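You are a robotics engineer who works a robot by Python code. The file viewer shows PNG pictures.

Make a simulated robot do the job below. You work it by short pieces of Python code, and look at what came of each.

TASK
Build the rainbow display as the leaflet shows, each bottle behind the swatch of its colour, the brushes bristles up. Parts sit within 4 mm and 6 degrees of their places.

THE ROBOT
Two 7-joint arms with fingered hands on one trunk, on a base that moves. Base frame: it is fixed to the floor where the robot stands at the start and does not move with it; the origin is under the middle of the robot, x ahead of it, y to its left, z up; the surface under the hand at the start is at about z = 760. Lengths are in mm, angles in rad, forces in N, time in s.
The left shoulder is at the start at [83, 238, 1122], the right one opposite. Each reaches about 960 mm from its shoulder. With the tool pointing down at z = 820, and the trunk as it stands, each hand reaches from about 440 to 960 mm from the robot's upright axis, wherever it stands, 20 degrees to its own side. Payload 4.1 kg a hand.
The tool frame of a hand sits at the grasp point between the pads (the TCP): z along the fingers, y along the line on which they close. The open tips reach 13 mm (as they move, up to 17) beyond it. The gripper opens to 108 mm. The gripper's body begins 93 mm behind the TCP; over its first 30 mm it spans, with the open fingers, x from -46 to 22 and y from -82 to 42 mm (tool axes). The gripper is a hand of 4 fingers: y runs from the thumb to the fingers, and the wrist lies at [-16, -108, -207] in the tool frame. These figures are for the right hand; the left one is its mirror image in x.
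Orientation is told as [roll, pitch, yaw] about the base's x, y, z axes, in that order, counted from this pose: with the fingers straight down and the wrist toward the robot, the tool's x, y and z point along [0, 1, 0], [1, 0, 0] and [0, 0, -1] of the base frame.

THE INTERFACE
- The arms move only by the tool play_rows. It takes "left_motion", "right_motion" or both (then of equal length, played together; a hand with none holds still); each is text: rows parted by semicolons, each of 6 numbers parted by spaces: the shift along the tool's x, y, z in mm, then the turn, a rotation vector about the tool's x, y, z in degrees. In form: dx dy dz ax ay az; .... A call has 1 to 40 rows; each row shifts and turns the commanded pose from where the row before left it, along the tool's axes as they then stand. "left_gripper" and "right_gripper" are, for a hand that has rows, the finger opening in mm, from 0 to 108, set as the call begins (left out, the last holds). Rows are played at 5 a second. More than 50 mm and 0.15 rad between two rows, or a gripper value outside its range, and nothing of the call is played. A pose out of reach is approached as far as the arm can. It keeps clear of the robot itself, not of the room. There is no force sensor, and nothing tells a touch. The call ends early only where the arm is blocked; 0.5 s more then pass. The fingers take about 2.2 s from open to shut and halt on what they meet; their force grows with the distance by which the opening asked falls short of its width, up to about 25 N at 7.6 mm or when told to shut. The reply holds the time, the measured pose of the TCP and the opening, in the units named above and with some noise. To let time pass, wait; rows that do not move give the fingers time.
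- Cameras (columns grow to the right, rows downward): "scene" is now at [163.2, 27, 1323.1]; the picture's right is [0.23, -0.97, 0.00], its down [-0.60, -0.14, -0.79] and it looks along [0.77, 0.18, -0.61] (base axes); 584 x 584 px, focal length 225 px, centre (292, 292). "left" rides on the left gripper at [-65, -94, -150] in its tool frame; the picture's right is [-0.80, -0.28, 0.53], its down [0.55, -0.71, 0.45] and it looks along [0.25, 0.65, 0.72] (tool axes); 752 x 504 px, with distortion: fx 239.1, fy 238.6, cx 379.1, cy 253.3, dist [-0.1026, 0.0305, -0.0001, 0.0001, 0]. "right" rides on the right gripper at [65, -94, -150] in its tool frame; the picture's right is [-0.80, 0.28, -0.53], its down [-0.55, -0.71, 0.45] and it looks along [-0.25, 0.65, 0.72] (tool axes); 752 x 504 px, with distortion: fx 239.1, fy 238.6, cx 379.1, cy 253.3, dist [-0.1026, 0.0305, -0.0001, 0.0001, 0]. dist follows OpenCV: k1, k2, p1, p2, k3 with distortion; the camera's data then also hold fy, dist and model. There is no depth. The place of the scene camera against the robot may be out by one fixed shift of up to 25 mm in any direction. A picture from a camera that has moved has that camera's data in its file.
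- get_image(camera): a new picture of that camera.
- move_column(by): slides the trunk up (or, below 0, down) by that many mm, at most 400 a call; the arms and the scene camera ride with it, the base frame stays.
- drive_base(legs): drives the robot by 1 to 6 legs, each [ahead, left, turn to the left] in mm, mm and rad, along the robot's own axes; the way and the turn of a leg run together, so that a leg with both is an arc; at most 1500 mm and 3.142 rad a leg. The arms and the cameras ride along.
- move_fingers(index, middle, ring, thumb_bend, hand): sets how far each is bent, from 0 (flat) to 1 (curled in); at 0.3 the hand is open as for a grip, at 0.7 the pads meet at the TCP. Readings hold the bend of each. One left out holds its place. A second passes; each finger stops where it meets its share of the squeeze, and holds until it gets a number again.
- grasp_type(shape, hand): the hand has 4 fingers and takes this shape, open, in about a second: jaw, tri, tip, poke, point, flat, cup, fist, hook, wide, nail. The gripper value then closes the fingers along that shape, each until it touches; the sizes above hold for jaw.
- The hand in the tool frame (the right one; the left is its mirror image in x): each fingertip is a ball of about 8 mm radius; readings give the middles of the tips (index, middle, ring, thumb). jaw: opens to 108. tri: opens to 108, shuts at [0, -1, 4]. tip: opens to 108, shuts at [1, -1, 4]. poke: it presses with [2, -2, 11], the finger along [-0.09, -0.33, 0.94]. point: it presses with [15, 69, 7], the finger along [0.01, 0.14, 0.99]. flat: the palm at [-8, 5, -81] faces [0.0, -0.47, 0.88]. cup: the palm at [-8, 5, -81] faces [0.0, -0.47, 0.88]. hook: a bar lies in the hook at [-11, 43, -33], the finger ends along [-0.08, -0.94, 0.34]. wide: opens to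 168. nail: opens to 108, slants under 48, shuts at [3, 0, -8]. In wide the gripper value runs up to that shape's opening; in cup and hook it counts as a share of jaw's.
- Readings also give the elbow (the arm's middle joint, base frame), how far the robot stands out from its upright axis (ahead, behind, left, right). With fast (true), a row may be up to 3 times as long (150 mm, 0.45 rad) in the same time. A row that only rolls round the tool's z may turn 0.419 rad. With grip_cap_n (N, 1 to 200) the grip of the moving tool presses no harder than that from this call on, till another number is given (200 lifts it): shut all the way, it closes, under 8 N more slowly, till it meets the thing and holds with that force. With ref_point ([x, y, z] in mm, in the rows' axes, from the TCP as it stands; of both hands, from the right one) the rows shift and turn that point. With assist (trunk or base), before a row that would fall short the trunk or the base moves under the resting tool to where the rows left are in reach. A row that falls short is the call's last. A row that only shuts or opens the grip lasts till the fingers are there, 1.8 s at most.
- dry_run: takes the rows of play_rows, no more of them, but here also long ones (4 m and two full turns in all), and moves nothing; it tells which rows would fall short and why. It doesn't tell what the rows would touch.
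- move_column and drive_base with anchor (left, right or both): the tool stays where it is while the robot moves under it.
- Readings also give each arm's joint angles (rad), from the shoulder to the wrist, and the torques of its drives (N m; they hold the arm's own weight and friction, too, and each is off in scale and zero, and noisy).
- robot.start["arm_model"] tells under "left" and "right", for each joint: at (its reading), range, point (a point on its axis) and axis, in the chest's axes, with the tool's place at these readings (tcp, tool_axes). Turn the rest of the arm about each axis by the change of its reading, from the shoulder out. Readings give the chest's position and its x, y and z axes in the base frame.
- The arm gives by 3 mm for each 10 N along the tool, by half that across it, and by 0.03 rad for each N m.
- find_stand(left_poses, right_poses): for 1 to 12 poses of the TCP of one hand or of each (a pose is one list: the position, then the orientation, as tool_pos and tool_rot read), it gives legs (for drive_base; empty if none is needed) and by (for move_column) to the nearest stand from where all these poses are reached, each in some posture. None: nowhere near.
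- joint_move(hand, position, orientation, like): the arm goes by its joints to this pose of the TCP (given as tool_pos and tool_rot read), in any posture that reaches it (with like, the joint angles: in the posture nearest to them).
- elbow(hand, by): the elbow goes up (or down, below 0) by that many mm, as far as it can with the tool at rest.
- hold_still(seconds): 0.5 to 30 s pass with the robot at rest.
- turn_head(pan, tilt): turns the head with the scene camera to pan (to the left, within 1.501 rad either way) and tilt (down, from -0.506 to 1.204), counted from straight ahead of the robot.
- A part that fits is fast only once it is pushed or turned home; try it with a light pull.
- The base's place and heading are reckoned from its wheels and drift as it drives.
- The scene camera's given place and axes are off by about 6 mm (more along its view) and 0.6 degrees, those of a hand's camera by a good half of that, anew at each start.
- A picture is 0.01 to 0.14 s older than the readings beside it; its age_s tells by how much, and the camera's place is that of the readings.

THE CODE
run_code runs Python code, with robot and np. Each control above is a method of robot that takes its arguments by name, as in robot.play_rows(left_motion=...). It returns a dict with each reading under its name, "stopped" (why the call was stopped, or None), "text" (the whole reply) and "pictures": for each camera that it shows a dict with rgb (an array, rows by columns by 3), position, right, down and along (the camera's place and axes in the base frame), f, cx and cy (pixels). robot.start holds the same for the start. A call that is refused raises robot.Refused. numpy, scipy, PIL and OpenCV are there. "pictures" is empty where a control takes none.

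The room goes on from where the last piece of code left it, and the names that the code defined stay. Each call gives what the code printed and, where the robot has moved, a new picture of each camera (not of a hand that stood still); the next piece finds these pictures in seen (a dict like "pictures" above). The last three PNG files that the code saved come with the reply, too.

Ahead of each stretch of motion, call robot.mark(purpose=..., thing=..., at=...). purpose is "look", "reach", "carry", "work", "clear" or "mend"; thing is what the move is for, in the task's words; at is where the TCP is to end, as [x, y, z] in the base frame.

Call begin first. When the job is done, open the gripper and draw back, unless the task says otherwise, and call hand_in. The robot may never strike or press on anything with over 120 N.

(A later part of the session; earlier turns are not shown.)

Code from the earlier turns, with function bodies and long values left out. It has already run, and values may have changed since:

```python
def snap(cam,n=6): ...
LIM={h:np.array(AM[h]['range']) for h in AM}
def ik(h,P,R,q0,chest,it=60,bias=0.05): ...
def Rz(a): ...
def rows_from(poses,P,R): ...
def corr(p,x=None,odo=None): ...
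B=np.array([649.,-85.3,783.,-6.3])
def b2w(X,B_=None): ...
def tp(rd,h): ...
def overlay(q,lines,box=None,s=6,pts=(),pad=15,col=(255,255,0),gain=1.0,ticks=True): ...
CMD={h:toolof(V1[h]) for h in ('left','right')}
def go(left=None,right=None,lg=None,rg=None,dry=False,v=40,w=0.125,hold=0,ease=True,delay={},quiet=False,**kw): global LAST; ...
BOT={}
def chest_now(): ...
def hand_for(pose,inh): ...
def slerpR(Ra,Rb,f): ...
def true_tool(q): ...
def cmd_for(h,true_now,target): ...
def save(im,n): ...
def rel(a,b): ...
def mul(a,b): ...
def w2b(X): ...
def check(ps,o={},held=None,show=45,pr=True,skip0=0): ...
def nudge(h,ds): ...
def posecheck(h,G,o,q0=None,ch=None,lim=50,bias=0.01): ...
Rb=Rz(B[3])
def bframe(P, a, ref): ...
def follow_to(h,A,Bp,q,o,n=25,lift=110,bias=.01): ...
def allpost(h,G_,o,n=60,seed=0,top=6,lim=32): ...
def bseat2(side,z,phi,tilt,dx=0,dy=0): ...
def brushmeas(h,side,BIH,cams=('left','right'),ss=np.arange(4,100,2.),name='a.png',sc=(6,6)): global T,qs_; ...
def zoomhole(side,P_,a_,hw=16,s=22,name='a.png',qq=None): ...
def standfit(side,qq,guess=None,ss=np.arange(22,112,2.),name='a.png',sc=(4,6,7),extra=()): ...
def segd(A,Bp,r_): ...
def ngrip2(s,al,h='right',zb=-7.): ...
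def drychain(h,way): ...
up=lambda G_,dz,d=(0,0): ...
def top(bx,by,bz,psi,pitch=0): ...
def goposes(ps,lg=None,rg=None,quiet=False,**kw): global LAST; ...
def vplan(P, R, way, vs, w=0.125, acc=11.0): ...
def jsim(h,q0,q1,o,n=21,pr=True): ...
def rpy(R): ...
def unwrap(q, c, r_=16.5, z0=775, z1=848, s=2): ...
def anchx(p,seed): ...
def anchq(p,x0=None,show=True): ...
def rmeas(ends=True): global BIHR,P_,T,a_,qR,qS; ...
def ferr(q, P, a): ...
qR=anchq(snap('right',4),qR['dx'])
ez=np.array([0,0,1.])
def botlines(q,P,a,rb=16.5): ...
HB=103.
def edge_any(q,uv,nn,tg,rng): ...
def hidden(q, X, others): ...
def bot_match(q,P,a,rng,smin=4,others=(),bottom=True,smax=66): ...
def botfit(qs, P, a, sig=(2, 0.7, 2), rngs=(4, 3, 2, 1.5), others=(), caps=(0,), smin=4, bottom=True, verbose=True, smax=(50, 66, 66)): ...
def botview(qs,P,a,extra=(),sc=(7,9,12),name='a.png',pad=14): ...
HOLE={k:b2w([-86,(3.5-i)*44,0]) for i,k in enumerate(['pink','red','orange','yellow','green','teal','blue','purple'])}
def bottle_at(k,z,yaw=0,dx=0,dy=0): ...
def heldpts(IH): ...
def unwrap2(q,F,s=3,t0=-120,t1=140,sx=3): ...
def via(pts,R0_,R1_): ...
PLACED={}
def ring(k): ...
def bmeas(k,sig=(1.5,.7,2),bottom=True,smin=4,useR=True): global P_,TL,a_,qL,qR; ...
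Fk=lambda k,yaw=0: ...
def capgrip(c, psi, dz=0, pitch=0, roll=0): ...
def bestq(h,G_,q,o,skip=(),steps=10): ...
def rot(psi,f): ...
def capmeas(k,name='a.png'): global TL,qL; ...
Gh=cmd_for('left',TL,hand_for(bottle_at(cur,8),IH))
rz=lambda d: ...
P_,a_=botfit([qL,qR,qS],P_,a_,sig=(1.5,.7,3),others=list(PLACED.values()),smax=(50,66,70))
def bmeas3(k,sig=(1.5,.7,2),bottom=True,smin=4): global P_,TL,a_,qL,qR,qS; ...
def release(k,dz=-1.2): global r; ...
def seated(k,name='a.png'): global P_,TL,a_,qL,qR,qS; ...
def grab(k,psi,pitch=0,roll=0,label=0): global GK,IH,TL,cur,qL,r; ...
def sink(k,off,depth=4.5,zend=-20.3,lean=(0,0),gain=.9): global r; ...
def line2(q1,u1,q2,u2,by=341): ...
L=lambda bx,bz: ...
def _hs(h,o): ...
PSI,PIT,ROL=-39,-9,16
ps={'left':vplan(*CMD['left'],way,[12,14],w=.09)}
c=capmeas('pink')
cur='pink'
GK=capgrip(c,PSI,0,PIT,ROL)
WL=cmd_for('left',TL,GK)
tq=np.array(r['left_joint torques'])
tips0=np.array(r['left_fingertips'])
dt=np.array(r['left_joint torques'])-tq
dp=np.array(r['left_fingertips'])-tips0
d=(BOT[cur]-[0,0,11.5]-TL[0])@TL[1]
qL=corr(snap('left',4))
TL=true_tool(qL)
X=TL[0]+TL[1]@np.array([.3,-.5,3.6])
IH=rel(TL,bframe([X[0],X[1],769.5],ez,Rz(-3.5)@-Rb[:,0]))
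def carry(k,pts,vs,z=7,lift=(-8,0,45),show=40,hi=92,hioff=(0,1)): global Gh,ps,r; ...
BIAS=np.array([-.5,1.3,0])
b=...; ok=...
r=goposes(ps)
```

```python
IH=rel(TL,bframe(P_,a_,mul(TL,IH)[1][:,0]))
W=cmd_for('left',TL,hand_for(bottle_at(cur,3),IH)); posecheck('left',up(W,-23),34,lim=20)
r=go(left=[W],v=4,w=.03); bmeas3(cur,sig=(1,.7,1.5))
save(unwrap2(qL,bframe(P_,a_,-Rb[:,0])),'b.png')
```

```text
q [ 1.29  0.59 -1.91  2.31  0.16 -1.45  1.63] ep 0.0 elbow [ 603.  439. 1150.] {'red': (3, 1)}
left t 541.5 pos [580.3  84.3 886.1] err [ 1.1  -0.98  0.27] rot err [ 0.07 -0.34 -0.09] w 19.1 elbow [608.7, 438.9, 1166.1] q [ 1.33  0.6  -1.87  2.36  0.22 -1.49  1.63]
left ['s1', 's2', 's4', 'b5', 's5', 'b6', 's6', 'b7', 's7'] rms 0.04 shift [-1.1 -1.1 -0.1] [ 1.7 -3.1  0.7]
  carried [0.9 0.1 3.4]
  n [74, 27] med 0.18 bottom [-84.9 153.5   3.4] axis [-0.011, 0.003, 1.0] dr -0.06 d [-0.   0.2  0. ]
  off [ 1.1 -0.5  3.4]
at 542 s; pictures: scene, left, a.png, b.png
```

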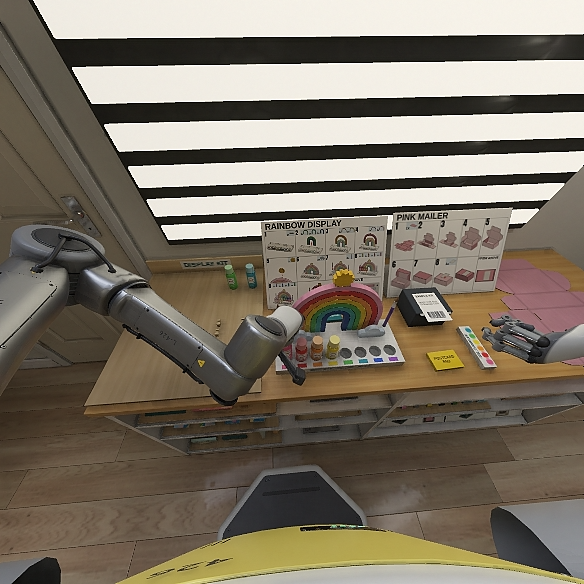

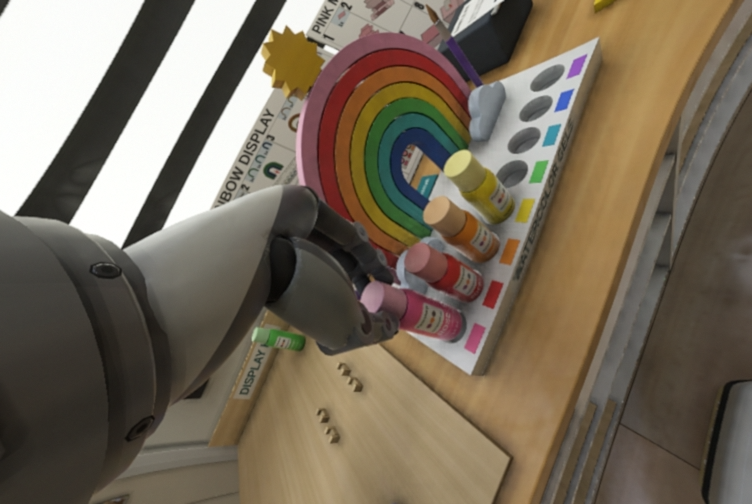

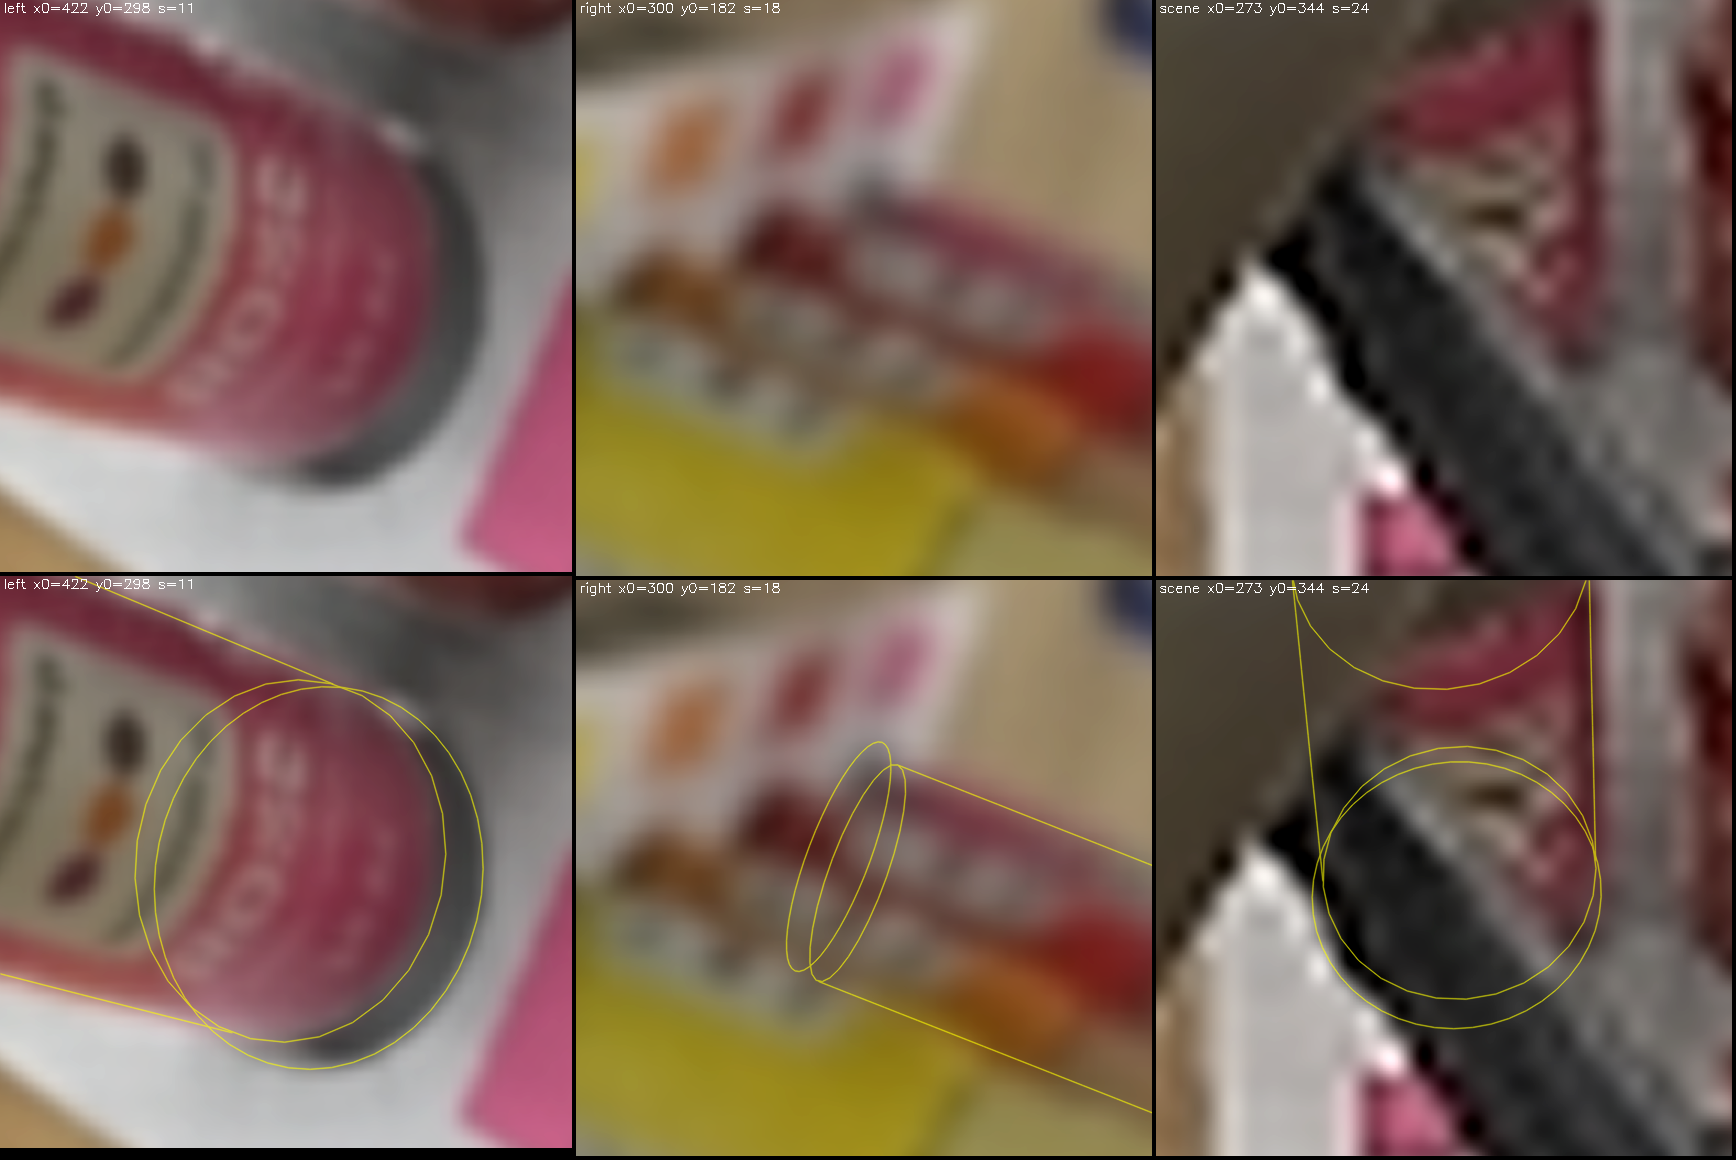

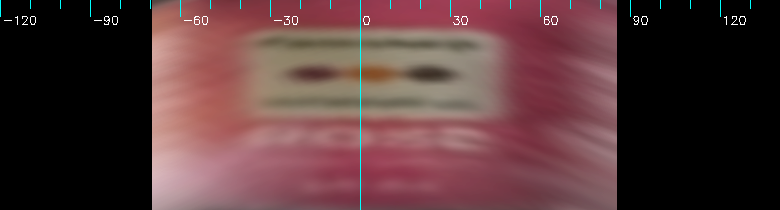

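```python
import inspect
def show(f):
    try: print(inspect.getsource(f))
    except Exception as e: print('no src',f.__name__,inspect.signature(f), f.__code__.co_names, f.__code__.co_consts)
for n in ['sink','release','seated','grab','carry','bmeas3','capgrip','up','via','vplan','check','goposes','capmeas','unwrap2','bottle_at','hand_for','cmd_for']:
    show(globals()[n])
print(cur,Rb.T@(P_-HOLE[cur]),a_)
```

```text
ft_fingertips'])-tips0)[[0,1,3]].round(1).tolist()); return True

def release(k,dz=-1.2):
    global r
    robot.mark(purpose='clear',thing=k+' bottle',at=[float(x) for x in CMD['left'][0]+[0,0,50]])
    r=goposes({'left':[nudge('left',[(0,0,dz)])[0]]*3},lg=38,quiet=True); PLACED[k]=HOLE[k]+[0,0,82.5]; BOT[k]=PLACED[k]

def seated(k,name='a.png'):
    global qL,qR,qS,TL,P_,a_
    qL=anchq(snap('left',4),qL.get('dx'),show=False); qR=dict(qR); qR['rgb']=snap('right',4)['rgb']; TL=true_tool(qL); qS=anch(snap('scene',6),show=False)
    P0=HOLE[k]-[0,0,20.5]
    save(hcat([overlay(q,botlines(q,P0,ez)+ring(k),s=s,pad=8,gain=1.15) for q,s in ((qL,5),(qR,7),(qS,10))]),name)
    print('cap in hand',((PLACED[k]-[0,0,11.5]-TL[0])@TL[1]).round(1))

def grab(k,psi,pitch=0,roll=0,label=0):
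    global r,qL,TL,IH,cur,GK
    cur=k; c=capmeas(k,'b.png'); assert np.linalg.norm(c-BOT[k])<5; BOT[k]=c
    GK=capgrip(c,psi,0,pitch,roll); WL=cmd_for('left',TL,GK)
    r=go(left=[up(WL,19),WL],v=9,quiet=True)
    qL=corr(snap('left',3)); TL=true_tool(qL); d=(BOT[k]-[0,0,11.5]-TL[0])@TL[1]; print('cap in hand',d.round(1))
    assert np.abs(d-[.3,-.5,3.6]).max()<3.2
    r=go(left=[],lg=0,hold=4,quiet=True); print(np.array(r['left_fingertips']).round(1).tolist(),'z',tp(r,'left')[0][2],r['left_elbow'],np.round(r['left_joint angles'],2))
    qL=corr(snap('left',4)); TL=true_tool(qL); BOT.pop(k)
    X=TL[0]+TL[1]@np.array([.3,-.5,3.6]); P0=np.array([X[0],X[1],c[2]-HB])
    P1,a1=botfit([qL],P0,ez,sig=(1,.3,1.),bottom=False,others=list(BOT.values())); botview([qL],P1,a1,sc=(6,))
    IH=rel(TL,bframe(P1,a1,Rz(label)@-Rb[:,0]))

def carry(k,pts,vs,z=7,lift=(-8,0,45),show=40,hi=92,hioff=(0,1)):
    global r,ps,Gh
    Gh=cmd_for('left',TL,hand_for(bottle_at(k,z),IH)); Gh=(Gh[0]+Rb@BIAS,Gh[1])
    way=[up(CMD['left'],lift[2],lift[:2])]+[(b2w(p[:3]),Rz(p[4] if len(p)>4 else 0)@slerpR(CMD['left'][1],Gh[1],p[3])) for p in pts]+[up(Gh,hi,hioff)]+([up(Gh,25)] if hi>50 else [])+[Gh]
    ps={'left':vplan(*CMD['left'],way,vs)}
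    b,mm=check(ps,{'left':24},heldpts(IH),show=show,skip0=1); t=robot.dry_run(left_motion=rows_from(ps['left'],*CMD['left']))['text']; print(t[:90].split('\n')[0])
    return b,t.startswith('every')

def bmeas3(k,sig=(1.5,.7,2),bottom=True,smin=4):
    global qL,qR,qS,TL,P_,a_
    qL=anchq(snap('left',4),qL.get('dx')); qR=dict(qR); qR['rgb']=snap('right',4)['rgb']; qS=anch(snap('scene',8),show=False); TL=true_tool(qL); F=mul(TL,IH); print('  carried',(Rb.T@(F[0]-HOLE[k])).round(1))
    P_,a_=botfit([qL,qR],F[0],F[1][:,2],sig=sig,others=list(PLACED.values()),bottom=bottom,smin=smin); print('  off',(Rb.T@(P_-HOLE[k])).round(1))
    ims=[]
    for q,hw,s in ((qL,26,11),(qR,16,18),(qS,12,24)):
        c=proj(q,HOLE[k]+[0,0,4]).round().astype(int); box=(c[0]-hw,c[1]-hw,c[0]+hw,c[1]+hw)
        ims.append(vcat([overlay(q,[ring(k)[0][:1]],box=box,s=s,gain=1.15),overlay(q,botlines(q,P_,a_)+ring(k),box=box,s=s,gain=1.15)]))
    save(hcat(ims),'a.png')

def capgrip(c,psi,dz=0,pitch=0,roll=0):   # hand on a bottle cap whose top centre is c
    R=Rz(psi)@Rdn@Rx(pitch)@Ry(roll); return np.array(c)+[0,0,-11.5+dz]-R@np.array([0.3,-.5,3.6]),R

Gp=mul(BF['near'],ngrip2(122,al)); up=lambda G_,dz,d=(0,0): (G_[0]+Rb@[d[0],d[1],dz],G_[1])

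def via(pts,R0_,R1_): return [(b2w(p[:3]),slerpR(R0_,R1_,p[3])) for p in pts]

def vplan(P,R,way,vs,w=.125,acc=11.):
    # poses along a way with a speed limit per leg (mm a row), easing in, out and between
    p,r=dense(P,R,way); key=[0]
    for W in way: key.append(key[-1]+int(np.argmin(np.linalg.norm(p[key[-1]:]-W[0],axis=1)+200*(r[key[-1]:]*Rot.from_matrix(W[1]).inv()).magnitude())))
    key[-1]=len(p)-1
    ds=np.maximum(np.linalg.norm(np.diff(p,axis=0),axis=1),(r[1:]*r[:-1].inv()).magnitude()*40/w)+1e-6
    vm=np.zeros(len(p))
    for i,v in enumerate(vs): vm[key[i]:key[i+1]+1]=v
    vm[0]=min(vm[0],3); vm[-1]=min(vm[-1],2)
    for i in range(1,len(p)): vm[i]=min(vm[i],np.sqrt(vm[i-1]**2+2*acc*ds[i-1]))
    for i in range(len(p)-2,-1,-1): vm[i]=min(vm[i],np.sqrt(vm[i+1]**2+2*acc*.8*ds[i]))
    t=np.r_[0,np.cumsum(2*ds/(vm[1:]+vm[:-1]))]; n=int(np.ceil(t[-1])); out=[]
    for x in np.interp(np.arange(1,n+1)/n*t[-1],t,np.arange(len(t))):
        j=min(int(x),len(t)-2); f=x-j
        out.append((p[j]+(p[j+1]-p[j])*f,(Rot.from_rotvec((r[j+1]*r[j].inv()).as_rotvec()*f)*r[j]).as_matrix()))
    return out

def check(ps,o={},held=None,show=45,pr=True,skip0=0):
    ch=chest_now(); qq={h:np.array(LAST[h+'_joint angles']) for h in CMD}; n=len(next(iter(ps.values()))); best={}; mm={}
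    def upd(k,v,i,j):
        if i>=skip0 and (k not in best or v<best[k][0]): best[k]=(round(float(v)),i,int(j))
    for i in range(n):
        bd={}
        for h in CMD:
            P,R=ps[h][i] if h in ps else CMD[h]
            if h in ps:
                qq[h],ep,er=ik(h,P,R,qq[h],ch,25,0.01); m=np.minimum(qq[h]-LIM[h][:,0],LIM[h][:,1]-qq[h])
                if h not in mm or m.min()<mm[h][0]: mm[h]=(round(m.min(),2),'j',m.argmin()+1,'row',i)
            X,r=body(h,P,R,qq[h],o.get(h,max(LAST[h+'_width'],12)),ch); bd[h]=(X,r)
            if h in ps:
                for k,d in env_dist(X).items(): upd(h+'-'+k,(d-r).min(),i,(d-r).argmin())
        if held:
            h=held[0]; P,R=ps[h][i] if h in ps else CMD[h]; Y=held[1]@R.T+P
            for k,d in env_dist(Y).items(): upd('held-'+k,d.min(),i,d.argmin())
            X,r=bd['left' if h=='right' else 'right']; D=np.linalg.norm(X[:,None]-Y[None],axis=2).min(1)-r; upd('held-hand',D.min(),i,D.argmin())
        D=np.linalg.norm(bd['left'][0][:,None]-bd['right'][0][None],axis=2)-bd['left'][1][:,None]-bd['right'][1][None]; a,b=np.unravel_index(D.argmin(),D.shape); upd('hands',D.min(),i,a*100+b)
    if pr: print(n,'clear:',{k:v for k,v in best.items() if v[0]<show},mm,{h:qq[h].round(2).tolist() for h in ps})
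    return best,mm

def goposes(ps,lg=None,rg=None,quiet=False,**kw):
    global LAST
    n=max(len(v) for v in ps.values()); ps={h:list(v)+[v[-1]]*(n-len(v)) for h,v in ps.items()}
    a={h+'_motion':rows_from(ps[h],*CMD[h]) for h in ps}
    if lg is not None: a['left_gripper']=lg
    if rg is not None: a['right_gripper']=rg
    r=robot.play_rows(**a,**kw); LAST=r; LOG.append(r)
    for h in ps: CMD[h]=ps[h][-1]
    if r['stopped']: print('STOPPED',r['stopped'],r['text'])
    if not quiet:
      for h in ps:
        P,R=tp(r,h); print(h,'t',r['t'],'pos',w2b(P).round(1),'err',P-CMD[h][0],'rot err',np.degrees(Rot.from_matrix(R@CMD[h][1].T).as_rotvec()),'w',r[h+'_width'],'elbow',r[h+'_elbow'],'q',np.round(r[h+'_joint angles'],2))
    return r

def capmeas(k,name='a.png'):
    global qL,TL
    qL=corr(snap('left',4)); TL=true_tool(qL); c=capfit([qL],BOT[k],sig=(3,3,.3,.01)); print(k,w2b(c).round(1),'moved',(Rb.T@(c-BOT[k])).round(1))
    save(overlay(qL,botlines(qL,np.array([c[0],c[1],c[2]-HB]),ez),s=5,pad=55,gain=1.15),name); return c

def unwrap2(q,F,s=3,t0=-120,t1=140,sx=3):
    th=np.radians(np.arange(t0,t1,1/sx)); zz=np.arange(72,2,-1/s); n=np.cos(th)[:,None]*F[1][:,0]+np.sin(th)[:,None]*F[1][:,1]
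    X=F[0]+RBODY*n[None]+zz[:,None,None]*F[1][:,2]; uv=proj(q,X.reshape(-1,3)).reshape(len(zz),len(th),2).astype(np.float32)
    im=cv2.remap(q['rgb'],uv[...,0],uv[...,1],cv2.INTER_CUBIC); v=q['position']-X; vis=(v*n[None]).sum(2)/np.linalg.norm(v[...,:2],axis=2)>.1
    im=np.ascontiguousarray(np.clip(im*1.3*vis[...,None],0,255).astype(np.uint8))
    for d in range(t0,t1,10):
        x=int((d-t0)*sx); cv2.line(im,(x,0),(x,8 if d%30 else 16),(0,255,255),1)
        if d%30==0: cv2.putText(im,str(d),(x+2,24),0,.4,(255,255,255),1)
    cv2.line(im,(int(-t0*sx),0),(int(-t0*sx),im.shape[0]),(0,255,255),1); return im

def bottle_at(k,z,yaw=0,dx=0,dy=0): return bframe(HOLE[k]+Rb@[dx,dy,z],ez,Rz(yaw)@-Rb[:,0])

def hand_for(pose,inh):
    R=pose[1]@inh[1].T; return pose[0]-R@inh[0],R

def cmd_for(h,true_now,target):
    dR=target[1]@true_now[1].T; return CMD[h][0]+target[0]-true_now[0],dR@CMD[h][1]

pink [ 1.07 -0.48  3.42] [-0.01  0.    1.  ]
at 542 s; pictures: none, as the robot has not moved
```

```python
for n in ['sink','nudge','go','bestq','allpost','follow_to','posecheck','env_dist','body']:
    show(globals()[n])
print(BIAS, {k:w2b(v).round(1) for k,v in BOT.items()})
```

```text
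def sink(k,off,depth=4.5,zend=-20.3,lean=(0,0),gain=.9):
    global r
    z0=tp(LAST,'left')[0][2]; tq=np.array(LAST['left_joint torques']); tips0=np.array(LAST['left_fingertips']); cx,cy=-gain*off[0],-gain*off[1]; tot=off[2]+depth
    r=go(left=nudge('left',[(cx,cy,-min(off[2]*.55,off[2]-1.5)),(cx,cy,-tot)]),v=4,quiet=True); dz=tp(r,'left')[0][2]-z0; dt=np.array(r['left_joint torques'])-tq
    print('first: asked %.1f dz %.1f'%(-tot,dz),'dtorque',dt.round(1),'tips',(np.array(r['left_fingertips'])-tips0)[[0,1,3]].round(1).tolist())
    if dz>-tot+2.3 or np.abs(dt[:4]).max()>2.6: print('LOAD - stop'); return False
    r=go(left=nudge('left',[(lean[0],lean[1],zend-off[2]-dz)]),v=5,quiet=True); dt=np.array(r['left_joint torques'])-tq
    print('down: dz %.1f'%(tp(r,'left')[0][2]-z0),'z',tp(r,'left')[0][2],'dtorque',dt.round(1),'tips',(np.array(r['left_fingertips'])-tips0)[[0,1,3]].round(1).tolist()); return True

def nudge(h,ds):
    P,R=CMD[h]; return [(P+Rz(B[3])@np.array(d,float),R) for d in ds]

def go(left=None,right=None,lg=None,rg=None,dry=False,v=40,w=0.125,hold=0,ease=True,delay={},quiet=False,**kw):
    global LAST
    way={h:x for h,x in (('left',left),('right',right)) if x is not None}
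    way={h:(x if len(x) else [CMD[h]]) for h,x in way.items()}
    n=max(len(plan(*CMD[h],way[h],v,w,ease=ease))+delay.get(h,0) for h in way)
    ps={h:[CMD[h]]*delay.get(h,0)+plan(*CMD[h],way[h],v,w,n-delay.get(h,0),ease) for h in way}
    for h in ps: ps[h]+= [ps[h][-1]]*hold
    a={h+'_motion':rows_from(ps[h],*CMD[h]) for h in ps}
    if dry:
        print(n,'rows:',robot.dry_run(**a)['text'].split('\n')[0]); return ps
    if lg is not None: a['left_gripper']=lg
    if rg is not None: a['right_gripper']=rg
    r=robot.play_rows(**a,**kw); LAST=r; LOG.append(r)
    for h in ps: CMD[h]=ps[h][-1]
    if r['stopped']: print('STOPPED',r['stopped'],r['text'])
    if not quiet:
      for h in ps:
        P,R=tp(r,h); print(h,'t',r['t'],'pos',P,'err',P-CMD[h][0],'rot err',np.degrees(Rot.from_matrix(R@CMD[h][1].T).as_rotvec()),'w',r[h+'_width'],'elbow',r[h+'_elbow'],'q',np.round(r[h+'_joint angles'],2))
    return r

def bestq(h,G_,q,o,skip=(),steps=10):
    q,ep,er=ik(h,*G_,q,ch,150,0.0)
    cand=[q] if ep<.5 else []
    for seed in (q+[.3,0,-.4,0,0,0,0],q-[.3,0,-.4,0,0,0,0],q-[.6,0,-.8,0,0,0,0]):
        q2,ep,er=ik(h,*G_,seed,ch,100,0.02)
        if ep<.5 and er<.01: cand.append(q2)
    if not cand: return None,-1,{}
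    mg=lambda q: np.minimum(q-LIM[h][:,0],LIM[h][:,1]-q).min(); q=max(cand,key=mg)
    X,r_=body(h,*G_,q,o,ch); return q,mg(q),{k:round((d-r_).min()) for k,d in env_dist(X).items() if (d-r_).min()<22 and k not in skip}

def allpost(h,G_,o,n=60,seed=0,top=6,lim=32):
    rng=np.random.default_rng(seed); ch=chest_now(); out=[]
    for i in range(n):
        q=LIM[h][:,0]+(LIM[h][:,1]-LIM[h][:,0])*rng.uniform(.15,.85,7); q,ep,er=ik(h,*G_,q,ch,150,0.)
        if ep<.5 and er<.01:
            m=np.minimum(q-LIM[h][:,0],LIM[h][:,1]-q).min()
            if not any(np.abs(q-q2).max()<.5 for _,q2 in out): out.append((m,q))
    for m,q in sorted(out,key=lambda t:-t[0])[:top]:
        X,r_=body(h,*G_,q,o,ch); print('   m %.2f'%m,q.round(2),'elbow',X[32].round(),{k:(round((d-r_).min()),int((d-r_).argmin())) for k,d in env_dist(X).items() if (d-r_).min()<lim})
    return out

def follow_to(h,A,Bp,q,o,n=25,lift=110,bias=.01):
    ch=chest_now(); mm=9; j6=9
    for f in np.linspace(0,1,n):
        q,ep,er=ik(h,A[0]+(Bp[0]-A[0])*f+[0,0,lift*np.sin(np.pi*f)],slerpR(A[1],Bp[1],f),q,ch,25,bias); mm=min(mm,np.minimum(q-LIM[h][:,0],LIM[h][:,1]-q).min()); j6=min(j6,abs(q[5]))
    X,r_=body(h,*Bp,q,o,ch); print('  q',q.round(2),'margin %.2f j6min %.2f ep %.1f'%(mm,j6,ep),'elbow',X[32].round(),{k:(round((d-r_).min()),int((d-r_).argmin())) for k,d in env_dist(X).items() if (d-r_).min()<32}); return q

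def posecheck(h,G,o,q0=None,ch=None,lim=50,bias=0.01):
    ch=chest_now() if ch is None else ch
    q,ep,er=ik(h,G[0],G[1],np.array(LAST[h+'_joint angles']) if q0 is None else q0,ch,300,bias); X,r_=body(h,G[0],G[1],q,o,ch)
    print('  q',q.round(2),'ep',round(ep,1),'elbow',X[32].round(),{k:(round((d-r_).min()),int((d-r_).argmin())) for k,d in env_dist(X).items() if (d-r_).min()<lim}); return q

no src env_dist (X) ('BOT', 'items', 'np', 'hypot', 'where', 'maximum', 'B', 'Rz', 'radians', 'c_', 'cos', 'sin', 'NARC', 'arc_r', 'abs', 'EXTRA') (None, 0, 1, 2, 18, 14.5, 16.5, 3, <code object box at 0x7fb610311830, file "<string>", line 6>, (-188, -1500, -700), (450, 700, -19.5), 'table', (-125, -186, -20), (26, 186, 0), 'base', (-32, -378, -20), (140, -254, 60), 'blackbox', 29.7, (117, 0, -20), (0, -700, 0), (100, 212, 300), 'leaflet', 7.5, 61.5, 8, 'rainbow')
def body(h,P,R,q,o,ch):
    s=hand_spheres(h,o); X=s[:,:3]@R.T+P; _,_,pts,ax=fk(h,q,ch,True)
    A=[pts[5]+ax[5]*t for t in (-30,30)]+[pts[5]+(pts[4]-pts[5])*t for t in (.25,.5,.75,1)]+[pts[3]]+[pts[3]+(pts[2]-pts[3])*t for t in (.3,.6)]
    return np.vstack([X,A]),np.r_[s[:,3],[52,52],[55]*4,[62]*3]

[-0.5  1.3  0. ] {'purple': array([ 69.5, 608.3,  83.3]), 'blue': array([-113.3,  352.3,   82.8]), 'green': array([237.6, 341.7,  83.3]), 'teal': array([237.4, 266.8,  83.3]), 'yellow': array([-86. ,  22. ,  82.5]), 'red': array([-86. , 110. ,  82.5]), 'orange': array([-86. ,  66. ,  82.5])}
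at 542 s; pictures: none, as the robot has not moved
```

```python
robot.mark(purpose='carry',thing='pink bottle',at=[float(x) for x in CMD['left'][0]+[0,0,-23]])
ok=sink(cur,Rb.T@(P_-HOLE[cur])); print(ok, r['left_width'], np.array(r['left_fingertips']).round(1).tolist())
```

```text
first: asked -7.9 dz -8.5 dtorque [-0.2 -0.1  0.1  0.2  0.1  0.1 -0. ] tips [[0.0, 0.0, 0.0], [0.0, 0.0, 0.0], [-0.6, 0.2, 0.2]]
down: dz -22.3 z 863.8 dtorque [-0.2 -0.4  0.   0.7  0.2  0.  -0. ] tips [[0.0, 0.0, 0.0], [0.0, 0.0, 0.0], [-0.6, 0.2, 0.2]]
True 17.8 [[-10.3, 15.4, 3.8], [9.8, 14.7, 3.8], [28.1, -4.1, -70.3], [0.7, -20.3, 3.2]]
at 545 s; pictures: scene, left
```

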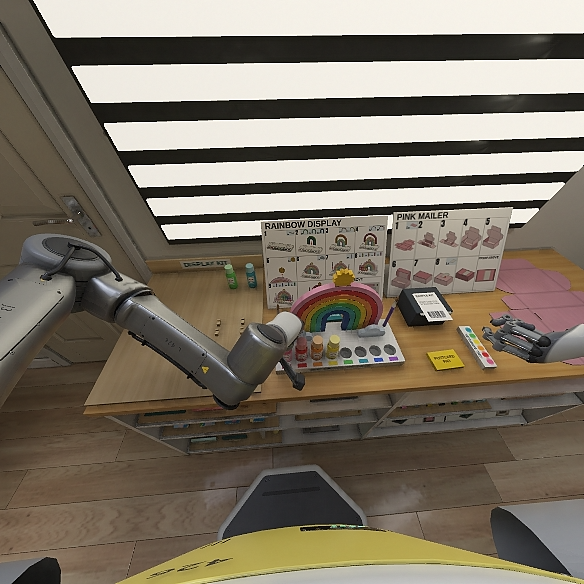

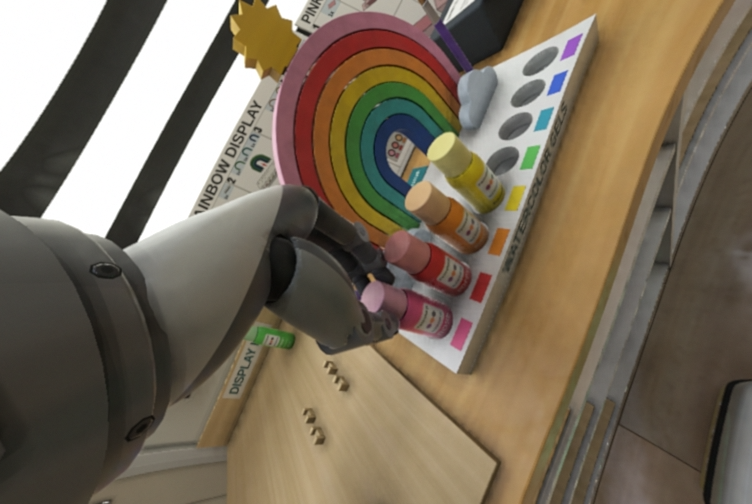

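```python
def release(k,dz=-1.2,lg=38):
    global r
    robot.mark(purpose='clear',thing=k+' bottle',at=[float(x) for x in CMD['left'][0]+[0,0,50]])
    r=goposes({'left':[nudge('left',[(0,0,dz)])[0]]*3},lg=lg,quiet=True); PLACED[k]=HOLE[k]+[0,0,82.5]; BOT[k]=PLACED[k]
release(cur,-1.2,30); print(r['left_width'],np.array(r['left_fingertips']).round(1).tolist()); seated(cur)
```

```text
29.0 [[-10.6, 23.2, 4.0], [9.4, 22.8, 3.5], [28.0, -5.8, -65.6], [2.1, -25.7, 4.2]]
cap in hand [ 0.4 -1.9  1.9]
at 546 s; pictures: scene, left, a.png
```

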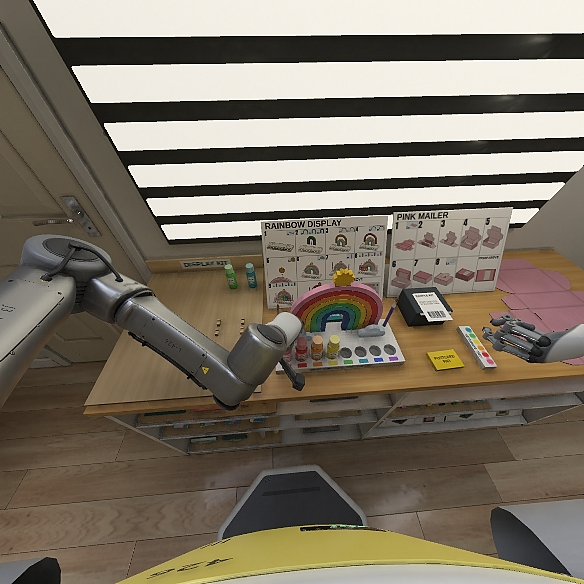

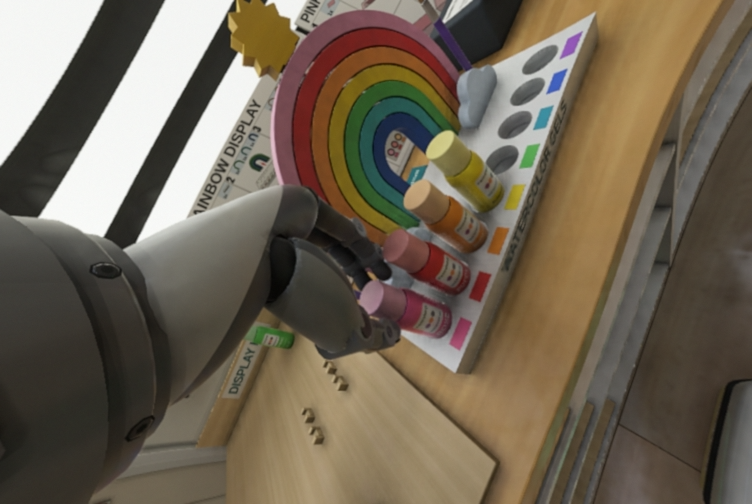

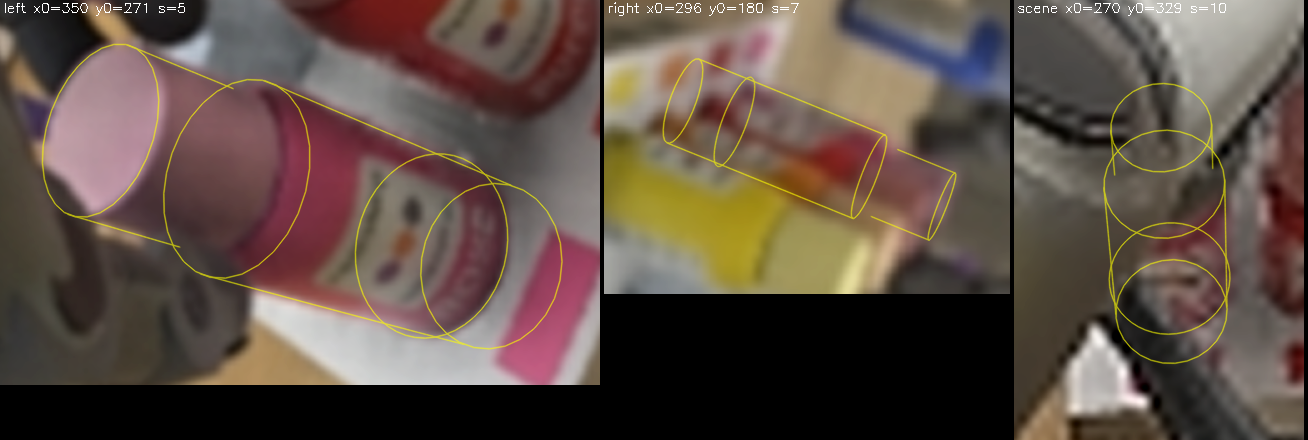

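```python
ch=chest_now(); q0=np.array(r['left_joint angles']); print(q0.round(2), LIM['left'].round(2).tolist())
k='blue'; cB=BOT[k]; top6=HOLE[k]+[0,0,82.5]
sav=BOT.pop(k)
for psi,pitch,roll in ((-127,0,0),(-127,0,12),(-127,10,12),(-127,-10,12),(-127,0,-12),(-115,0,12),(-140,0,12)):
    Gk=capgrip(cB,psi,0,pitch,roll); Gp_=capgrip(top6,psi+152,0,pitch,roll)
    print(psi,pitch,roll)
    q1=follow_to('left',CMD['left'],Gk,q0,37,lift=60)
    q2=follow_to('left',Gk,Gp_,q1,24,lift=130)
BOT[k]=sav
```

```text
[ 1.3   0.58 -1.91  2.32  0.17 -1.47  1.64] [[-1.15, 2.97], [-0.4, 2.57], [-2.57, 2.57], [0.03, 2.51], [-2.86, 2.86], [-2.01, 2.01], [-3.0, 3.0]]
-127 0 0
  q [ 1.76  0.96 -2.54  1.91 -0.17  0.6   0.77] margin 0.02 j6min 0.02 ep 0.0 elbow [ 568.  531. 1341.] {}
  q [ 1.81 -0.25 -1.83  1.45  1.3  -1.47  2.58] margin 0.04 j6min 0.05 ep 0.0 elbow [ 509.   96. 1241.] {'rainbow': (25, 2), 'cloudtopR': (28, 0)}
-127 0 12
  q [ 1.73  1.08 -2.54  2.04 -0.05  0.42  0.46] margin 0.02 j6min 0.03 ep 0.0 elbow [ 546.  571. 1338.] {}
  q [ 1.74 -0.36 -1.76  1.2   1.37 -1.64  2.3 ] margin 0.03 j6min 0.02 ep 0.0 elbow [ 485.   76. 1208.] {'rainbow': (21, 2), 'cloudtopR': (26, 0)}
-127 10 12
  q [ 1.82  1.01 -2.55  2.13 -0.16  0.22  0.59] margin 0.02 j6min 0.00 ep 35.9 elbow [ 555.  541. 1364.] {}
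  q [ 2.06 -0.38 -2.    1.2   1.9  -1.21  2.17] margin 0.02 j6min 0.03 ep 0.0 elbow [ 451.   50. 1287.] {'rainbow': (16, 2), 'cloudtopR': (25, 0)}
-127 -10 12
  q [ 1.5   1.17 -2.28  1.9  -0.21  0.67  0.59] margin 0.08 j6min 0.03 ep 0.0 elbow [ 527.  613. 1284.] {}
  q [ 1.59 -0.38 -1.72  1.15  1.1  -1.86  2.3 ] margin 0.02 j6min 0.00 ep 30.0 elbow [ 483.   83. 1163.] {'rainbow': (28, 2), 'cloudtopR': (29, 0)}
-127 0 -12
  q [ 1.75  0.85 -2.52  1.77 -0.22  0.8   0.98] margin 0.02 j6min 0.04 ep 0.0 elbow [ 586.  494. 1333.] {}
  q [ 1.72 -0.16 -1.83  1.62  1.03 -1.48  2.8 ] margin 0.06 j6min 0.01 ep 0.0 elbow [ 537.  129. 1222.] {'rainbow': (28, 2), 'cloudtopR': (29, 0)}
-115 0 12
  q [ 1.7   1.14 -2.52  2.14  0.08  0.25  0.45] margin 0.05 j6min 0.00 ep 0.0 elbow [ 532.  592. 1333.] {}
  q [ 1.7  -0.38 -1.71  1.05  1.42 -1.74  2.37] margin 0.02 j6min 0.01 ep 21.3 elbow [ 480.   74. 1194.] {'rainbow': (23, 2), 'cloudtopR': (27, 0)}
-140 0 12
  q [ 1.74  1.01 -2.54  1.95 -0.16  0.58  0.42] margin 0.02 j6min 0.03 ep 0.0 elbow [ 559.  549. 1339.] {}
  q [ 1.8  -0.3  -1.82  1.35  1.31 -1.51  2.22] margin 0.04 j6min 0.02 ep 0.0 elbow [ 497.   85. 1230.] {'rainbow': (22, 2), 'cloudtopR': (27, 0)}
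at 546 s; pictures: none, as the robot has not moved
```

```python
sav=BOT.pop('blue'); print(cB, top6, B)
for psi,pitch,roll in ((-127,0,0),(-127,-10,0),(-140,-10,0),(-152,-10,0),(-110,-10,0)):
    Gk=capgrip(cB,psi,0,pitch,roll); Gp_=capgrip(top6,psi+152,0,pitch,roll)
    print('pick',psi,pitch,roll); allpost('left',Gk,37,n=40,top=4)
    print(' place'); allpost('left',Gp_,24,n=40,top=4)
BOT['blue']=sav
```

```text
[574.88 285.94 872.  ] [ 548.45 -176.46  871.7 ] [646.61 -77.16 789.2   -6.65]
pick -127 0 0
   m 0.74 [ 1.03  1.12 -1.43  1.77 -1.07  1.09  1.5 ] elbow [ 509.  631. 1173.] {}
   m 0.63 [ 1.37  1.13 -1.93  1.81 -0.78  0.85  1.29] elbow [ 537.  605. 1251.] {}
   m 0.54 [ 0.65  0.95 -0.82  1.74 -1.38  1.47  1.64] elbow [ 468.  623. 1058.] {}
   m 0.37 [ 0.59  0.94 -0.68  2.14  1.73 -1.51 -1.11] elbow [ 455.  627. 1046.] {}
 place
   m 0.14 [ 1.36 -0.25 -1.53  1.4   0.81 -1.86  2.34] elbow [ 514.  137. 1108.] {'rainbow': (25, 2), 'cloudtopR': (28, 0)}
   m 0.13 [ 1.67 -0.27 -1.58  1.04 -2.04  1.59 -1.01] elbow [ 511.  102. 1203.] {'rainbow': (25, 2), 'cloudtopR': (28, 0)}
   m 0.08 [ 1.24 -0.3  -1.12  1.15 -2.75  1.92 -1.31] elbow [ 500.  135. 1083.] {'rainbow': (25, 2), 'cloudtopR': (28, 0)}
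pick -127 -10 0
   m 0.83 [ 0.96  1.12 -1.4   1.68 -0.89  1.16  1.32] elbow [ 501.  635. 1154.] {}
   m 0.49 [ 0.57  0.94 -0.64  2.02  1.91 -1.5  -1.24] elbow [ 451.  630. 1045.] {}
   m 0.49 [ 0.6   0.92 -0.77  1.63 -1.24  1.52  1.52] elbow [ 457.  620. 1040.] {}
   m 0.17 [ 1.61  1.03 -2.39  1.8  -0.17  0.8   0.74] elbow [ 560.  563. 1301.] {}
 place
   m 0.06 [ 1.65 -0.35 -1.57  1.02 -2.21  1.72 -0.97] elbow [ 491.   85. 1188.] {'rainbow': (32, 2), 'cloudtopR': (30, 0)}
   m 0.04 [ 1.3  -0.34 -1.23  1.12 -2.8   1.96 -1.24] elbow [ 489.  116. 1095.] {'rainbow': (32, 2), 'cloudtopR': (30, 0)}
   m 0.02 [ 1.29 -0.33 -1.57  1.33  0.61 -1.99  2.31] elbow [ 489.  124. 1082.] {'rainbow': (32, 2), 'cloudtopR': (30, 0)}
pick -140 -10 0
   m 0.67 [ 1.    1.04 -1.4   1.61 -0.94  1.33  1.21] elbow [ 520.  612. 1147.] {}
   m 0.35 [ 0.65  0.89 -0.69  1.96  1.95 -1.65 -1.38] elbow [ 474.  608. 1046.] {}
   m 0.33 [ 0.66  0.86 -0.81  1.57 -1.27  1.68  1.38] elbow [ 480.  597. 1039.] {}
   m 0.19 [ 1.62  0.95 -2.38  1.72 -0.27  0.95  0.69] elbow [ 575.  537. 1298.] {}
 place
   m 0.14 [ 1.61 -0.26 -1.55  1.21 -2.34  1.66 -1.08] elbow [ 516.  110. 1185.] {'rainbow': (31, 2), 'cloudtopR': (31, 0)}
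   m 0.14 [ 1.32 -0.24 -1.62  1.48  0.57 -1.87  2.21] elbow [ 514.  146. 1092.] {'rainbow': (31, 2), 'cloudtopR': (31, 0)}
   m 0.02 [ 0.85 -0.36 -0.97  1.42  2.84  1.94 -1.82] elbow [435. 158. 981.] {'rainbow': (31, 2), 'cloudtopR': (31, 0)}
   m 0.02 [ 1.25 -0.26 -1.25  1.3  -2.84  1.88 -1.38] elbow [ 508.  144. 1083.] {'rainbow': (31, 2), 'cloudtopR': (31, 0)}
pick -152 -10 0
   m 0.52 [ 1.02  0.97 -1.38  1.55 -1.    1.49  1.11] elbow [ 535.  589. 1139.] {}
   m 0.23 [ 0.71  0.84 -0.74  1.91  1.96 -1.78 -1.5 ] elbow [ 494.  587. 1048.] {}
   m 0.20 [ 1.63  0.88 -2.36  1.65 -0.36  1.07  0.63] elbow [ 587.  512. 1296.] {}
   m 0.19 [ 0.72  0.81 -0.84  1.52 -1.3   1.81  1.25] elbow [ 497.  575. 1039.] {}
 place
   m 0.24 [ 1.36 -0.16 -1.68  1.6   0.53 -1.73  2.13] elbow [ 536.  166. 1109.] {'rainbow': (29, 7), 'cloudtopR': (32, 5)}
   m 0.22 [ 1.54 -0.18 -1.51  1.35 -2.48  1.6  -1.23] elbow [ 537.  139. 1171.] {'rainbow': (29, 7), 'cloudtopR': (32, 5)}
   m 0.02 [ 0.76 -0.3  -0.96  1.54  2.84  1.81 -2.03] elbow [430. 182. 958.] {'rainbow': (29, 7), 'cloudtopR': (32, 5)}
   m 0.02 [ 0.61 -0.38 -1.2   1.39 -0.38 -1.74  1.33] elbow [375. 169. 933.] {'rainbow': (29, 7), 'cloudtopR': (32, 5)}
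pick -110 -10 0
   m 0.72 [ 0.94  1.22 -1.45  1.79 -0.83  0.89  1.46] elbow [ 477.  661. 1172.] {}
   m 0.71 [ 0.5   0.99 -0.72  1.73 -1.25  1.3   1.72] elbow [ 426.  648. 1044.] {}
   m 0.39 [ 0.47  1.01 -0.59  2.13  1.82 -1.29 -1.03] elbow [ 417.  657. 1047.] {}
   m 0.19 [ 0.31  0.57 -0.16  1.71 -1.64  1.82  1.78] elbow [384. 554. 923.] {}
 place
at 546 s; pictures: none, as the robot has not moved
```

```python
def follow2(h,A,Bp,q,ch,n=25,lift=110,bias=.03):
    mm=9
    for f in np.linspace(0,1,n):
        q,ep,er=ik(h,A[0]+(Bp[0]-A[0])*f+[0,0,lift*np.sin(np.pi*f)],slerpR(A[1],Bp[1],f),q,ch,25,bias); mm=min(mm,np.minimum(q-LIM[h][:,0],LIM[h][:,1]-q).min())
    return q,mm,ep
def best_margin(G_,ch,seeds):
    out=[]
    for s in seeds:
        q,ep,er=ik('left',*G_,np.array(s,float),ch,150,0.0)
        if ep<.5 and er<.01: out.append((np.minimum(q-LIM['left'][:,0],LIM['left'][:,1]-q).min(),q))
    return max(out,key=lambda t:t[0]) if out else (-1,np.zeros(7))
seeds=[q0,[1.3,0.1,-1.6,1.7,.5,-1.6,2],[1.0,0.1,-1.4,1.7,.3,-1.6,1.9],[1.5,0.1,-1.8,1.7,.7,-1.4,2.1]]
ch0=chest_now()
for sh in (0,100,170):
    chs=(ch0[0]+Rb@[0,-sh,0],ch0[1]); print('shift',sh)
    for k,psi in (('green',-10),('teal',-15),('blue',0),('blue',15),('blue',-20),('purple',0),('purple',-20)):
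        m,q=best_margin(capgrip(HOLE[k]+[0,0,82.5],psi,0,0,0),chs,seeds); m2,q2=best_margin(capgrip(HOLE[k]+[0,0,82.5],psi,100,0,0),chs,seeds); print('  ',k,psi,'m %.2f %.2f'%(m,m2),q.round(2))
    for k,psi in (('green',-10),('teal',-15),('purple',-20),('blue',-140),('blue',-152)):
        m,q=best_margin(capgrip(BOT[k],psi,0,0,0),chs,seeds if k!='blue' else [[1.03,1.12,-1.43,1.77,-1.07,1.09,1.5]]); print('   pick',k,psi,'m %.2f'%m,q.round(2))
```

```text
shift 0
   green -10 m 0.55 0.46 [ 1.51  0.14 -1.79  1.94  0.68 -1.46  2.15]
   teal -15 m 0.46 0.54 [ 1.53  0.06 -1.77  1.82  0.7  -1.38  2.06]
   blue 0 m 0.29 0.36 [ 1.53 -0.11 -1.7   1.61  0.82 -1.53  2.18]
   blue 15 m 0.22 0.22 [ 1.5  -0.19 -1.65  1.51  0.91 -1.68  2.33]
   blue -20 m 0.38 0.46 [ 1.55 -0.02 -1.76  1.7   0.72 -1.3   1.96]
   purple 0 m 0.17 0.25 [ 1.55 -0.23 -1.68  1.43  0.86 -1.5   2.12]
   purple -20 m 0.27 0.35 [ 1.57 -0.13 -1.74  1.54  0.77 -1.27  1.91]
   pick green -10 m 1.09 [ 1.13  0.76 -1.34  1.42  0.81 -0.86  0.99]
   pick teal -15 m 1.04 [ 1.17  0.64 -1.36  1.38  0.82 -0.87  0.98]
   pick purple -20 m 0.68 [ 1.    1.47 -1.55  1.84  1.03 -0.37  0.63]
   pick blue -140 m 0.78 [ 1.07  1.07 -1.44  1.72 -1.08  1.23  1.34]
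   pick blue -152 m 0.66 [ 1.1   1.01 -1.46  1.69 -1.1   1.34  1.2 ]
shift 100
   green -10 m 0.35 0.22 [ 1.21  0.39 -1.66  2.16  0.46 -1.63  1.93]
   teal -15 m 0.44 0.31 [ 1.25  0.3  -1.65  2.07  0.48 -1.57  1.87]
   blue 0 m 0.42 0.34 [ 1.48  0.13 -1.76  1.94  0.74 -1.58  2.27]
   blue 15 m 0.26 0.17 [ 1.45  0.06 -1.7   1.86  0.84 -1.75  2.43]
   blue -20 m 0.52 0.41 [ 1.52  0.22 -1.83  1.99  0.6  -1.33  2.04]
   purple 0 m 0.43 0.35 [ 1.5   0.02 -1.73  1.8   0.78 -1.57  2.23]
   purple -20 m 0.51 0.52 [ 1.53  0.11 -1.8   1.87  0.65 -1.32  2.01]
   pick green -10 m 1.10 [ 1.1   0.91 -1.35  1.42  0.94 -0.74  0.84]
   pick teal -15 m 1.09 [ 1.14  0.81 -1.37  1.42  0.91 -0.77  0.86]
   pick purple -20 m 0.83 [ 1.18  1.49 -1.73  1.62  1.82 -0.29 -0.14]
   pick blue -140 m 0.69 [ 1.    1.25 -1.42  1.68 -1.04  1.31  1.12]
   pick blue -152 m 0.59 [ 1.04  1.2  -1.44  1.65 -1.09  1.42  0.99]
shift 170
   green -10 m 0.23 0.10 [ 0.95  0.53 -1.49  2.28  0.3  -1.7   1.68]
   teal -15 m 0.31 0.16 [ 1.    0.44 -1.5   2.21  0.33 -1.66  1.64]
   blue 0 m 0.40 0.27 [ 1.46  0.29 -1.81  2.12  0.66 -1.59  2.3 ]
   blue 15 m 0.25 0.16 [ 1.42  0.23 -1.74  2.06  0.79 -1.76  2.47]
   blue -20 m 0.39 0.24 [ 1.04  0.36 -1.5   2.13  0.36 -1.6   1.59]
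   purple 0 m 0.42 0.34 [ 1.48  0.19 -1.78  2.01  0.71 -1.59  2.28]
   purple -20 m 0.47 0.35 [ 1.27  0.28 -1.66  2.04  0.48 -1.49  1.81]
   pick green -10 m 1.15 [ 1.1   0.99 -1.38  1.36  1.08 -0.65  0.69]
   pick teal -15 m 1.11 [ 1.13  0.91 -1.39  1.41  1.02 -0.68  0.73]
   pick purple -20 m 0.67 [ 1.02  1.47 -1.48  1.35  2.19 -0.49 -0.61]
   pick blue -140 m 0.63 [ 0.95  1.34 -1.41  1.6  -1.01  1.38  0.94]
   pick blue -152 m 0.53 [ 0.99  1.3  -1.43  1.58 -1.08  1.48  0.82]
at 546 s; pictures: none, as the robot has not moved
```

```python
psi,pitch,roll=-155,-5,0
GK=capgrip(BOT['blue'],psi,0,pitch,roll)
way=[up(CMD['left'],32),]+via([(-92,190,140,.15),(-106,290,165,.62)],CMD['left'][1],GK[1])+[up(GK,72,(1,-4)),up(GK,34)]
ps={'left':vplan(*CMD['left'],way,[16,30,36,30,16],w=.14)}
b,mm=check(ps,{'left':32},show=45); print(robot.dry_run(left_motion=rows_from(ps['left'],*CMD['left']))['text'][:600])
Gp_=capgrip(HOLE['blue']+[0,0,82.5],psi+152,0,pitch,roll)
t=drychain('left',ps['left'][3::3]+[GK,up(GK,50),(b2w([-118,230,215]),slerpR(GK[1],Gp_[1],.35)),(b2w([-110,60,215]),slerpR(GK[1],Gp_[1],.8)),up(Gp_,130),Gp_])
```

```text
26 clear: {'left-red': (6, 0, 0), 'left-orange': (40, 0, 1), 'left-pink': (2, 0, 15), 'left-blue': (16, 25, 15), 'left-rainbow': (32, 0, 7), 'left-cloudtopL': (37, 0, 5), 'left-brushL': (44, 0, 12)} {'left': (0.02, 'j', 3, 'row', 13)} {'left': [1.76, 0.9, -2.41, 1.75, -0.4, 1.02, 0.66]}
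every row is in reach
left fingertips at the last pose, as now bent (base frame): [[550.0, 286.0, 896.0], [556.0, 268.0, 896.0], [596.0, 263.0, 963.0], [600.0, 291.0, 892.0]]
every row is in reach
left fingertips at the last pose, as now bent (base frame): [[573.0, -192.0, 861.0], [576.0, -173.0, 861.0], [543.0, -150.0, 928.0], [526.0, -172.0, 857.0]]
at 546 s; pictures: scene
```

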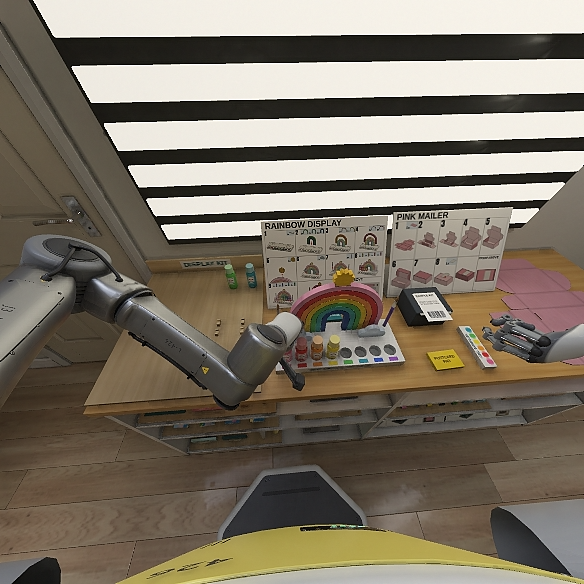

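```python
robot.mark(purpose='reach',thing='blue bottle',at=[float(x) for x in GK[0]])
r=goposes(ps)
c=capmeas('blue','a.png')
F=bframe(np.array([c[0],c[1],c[2]-HB]),ez,-Rb[:,0])
save(unwrap2(qL,F,t0=-210,t1=-30,sx=5,s=5),'b.png')
```

```text
left t 551.6 pos [-113.4  350.4  109.3] err [-0.01 -2.17  0.37] rot err [-0.05 -0.21  0.38] w 28.6 elbow [573.5, 545.9, 1303.0] q [ 1.62  0.98 -2.18  1.74 -0.59  1.1   0.84]
  cap [575.  285.3 872. ] r 13.30 n [23] med 0.17 d [ 0.1 -0.7  0. ]
blue [-113.1  351.7   82.8] moved [ 0.2 -0.6  0. ]
at 552 s; pictures: scene, left, a.png, b.png
```

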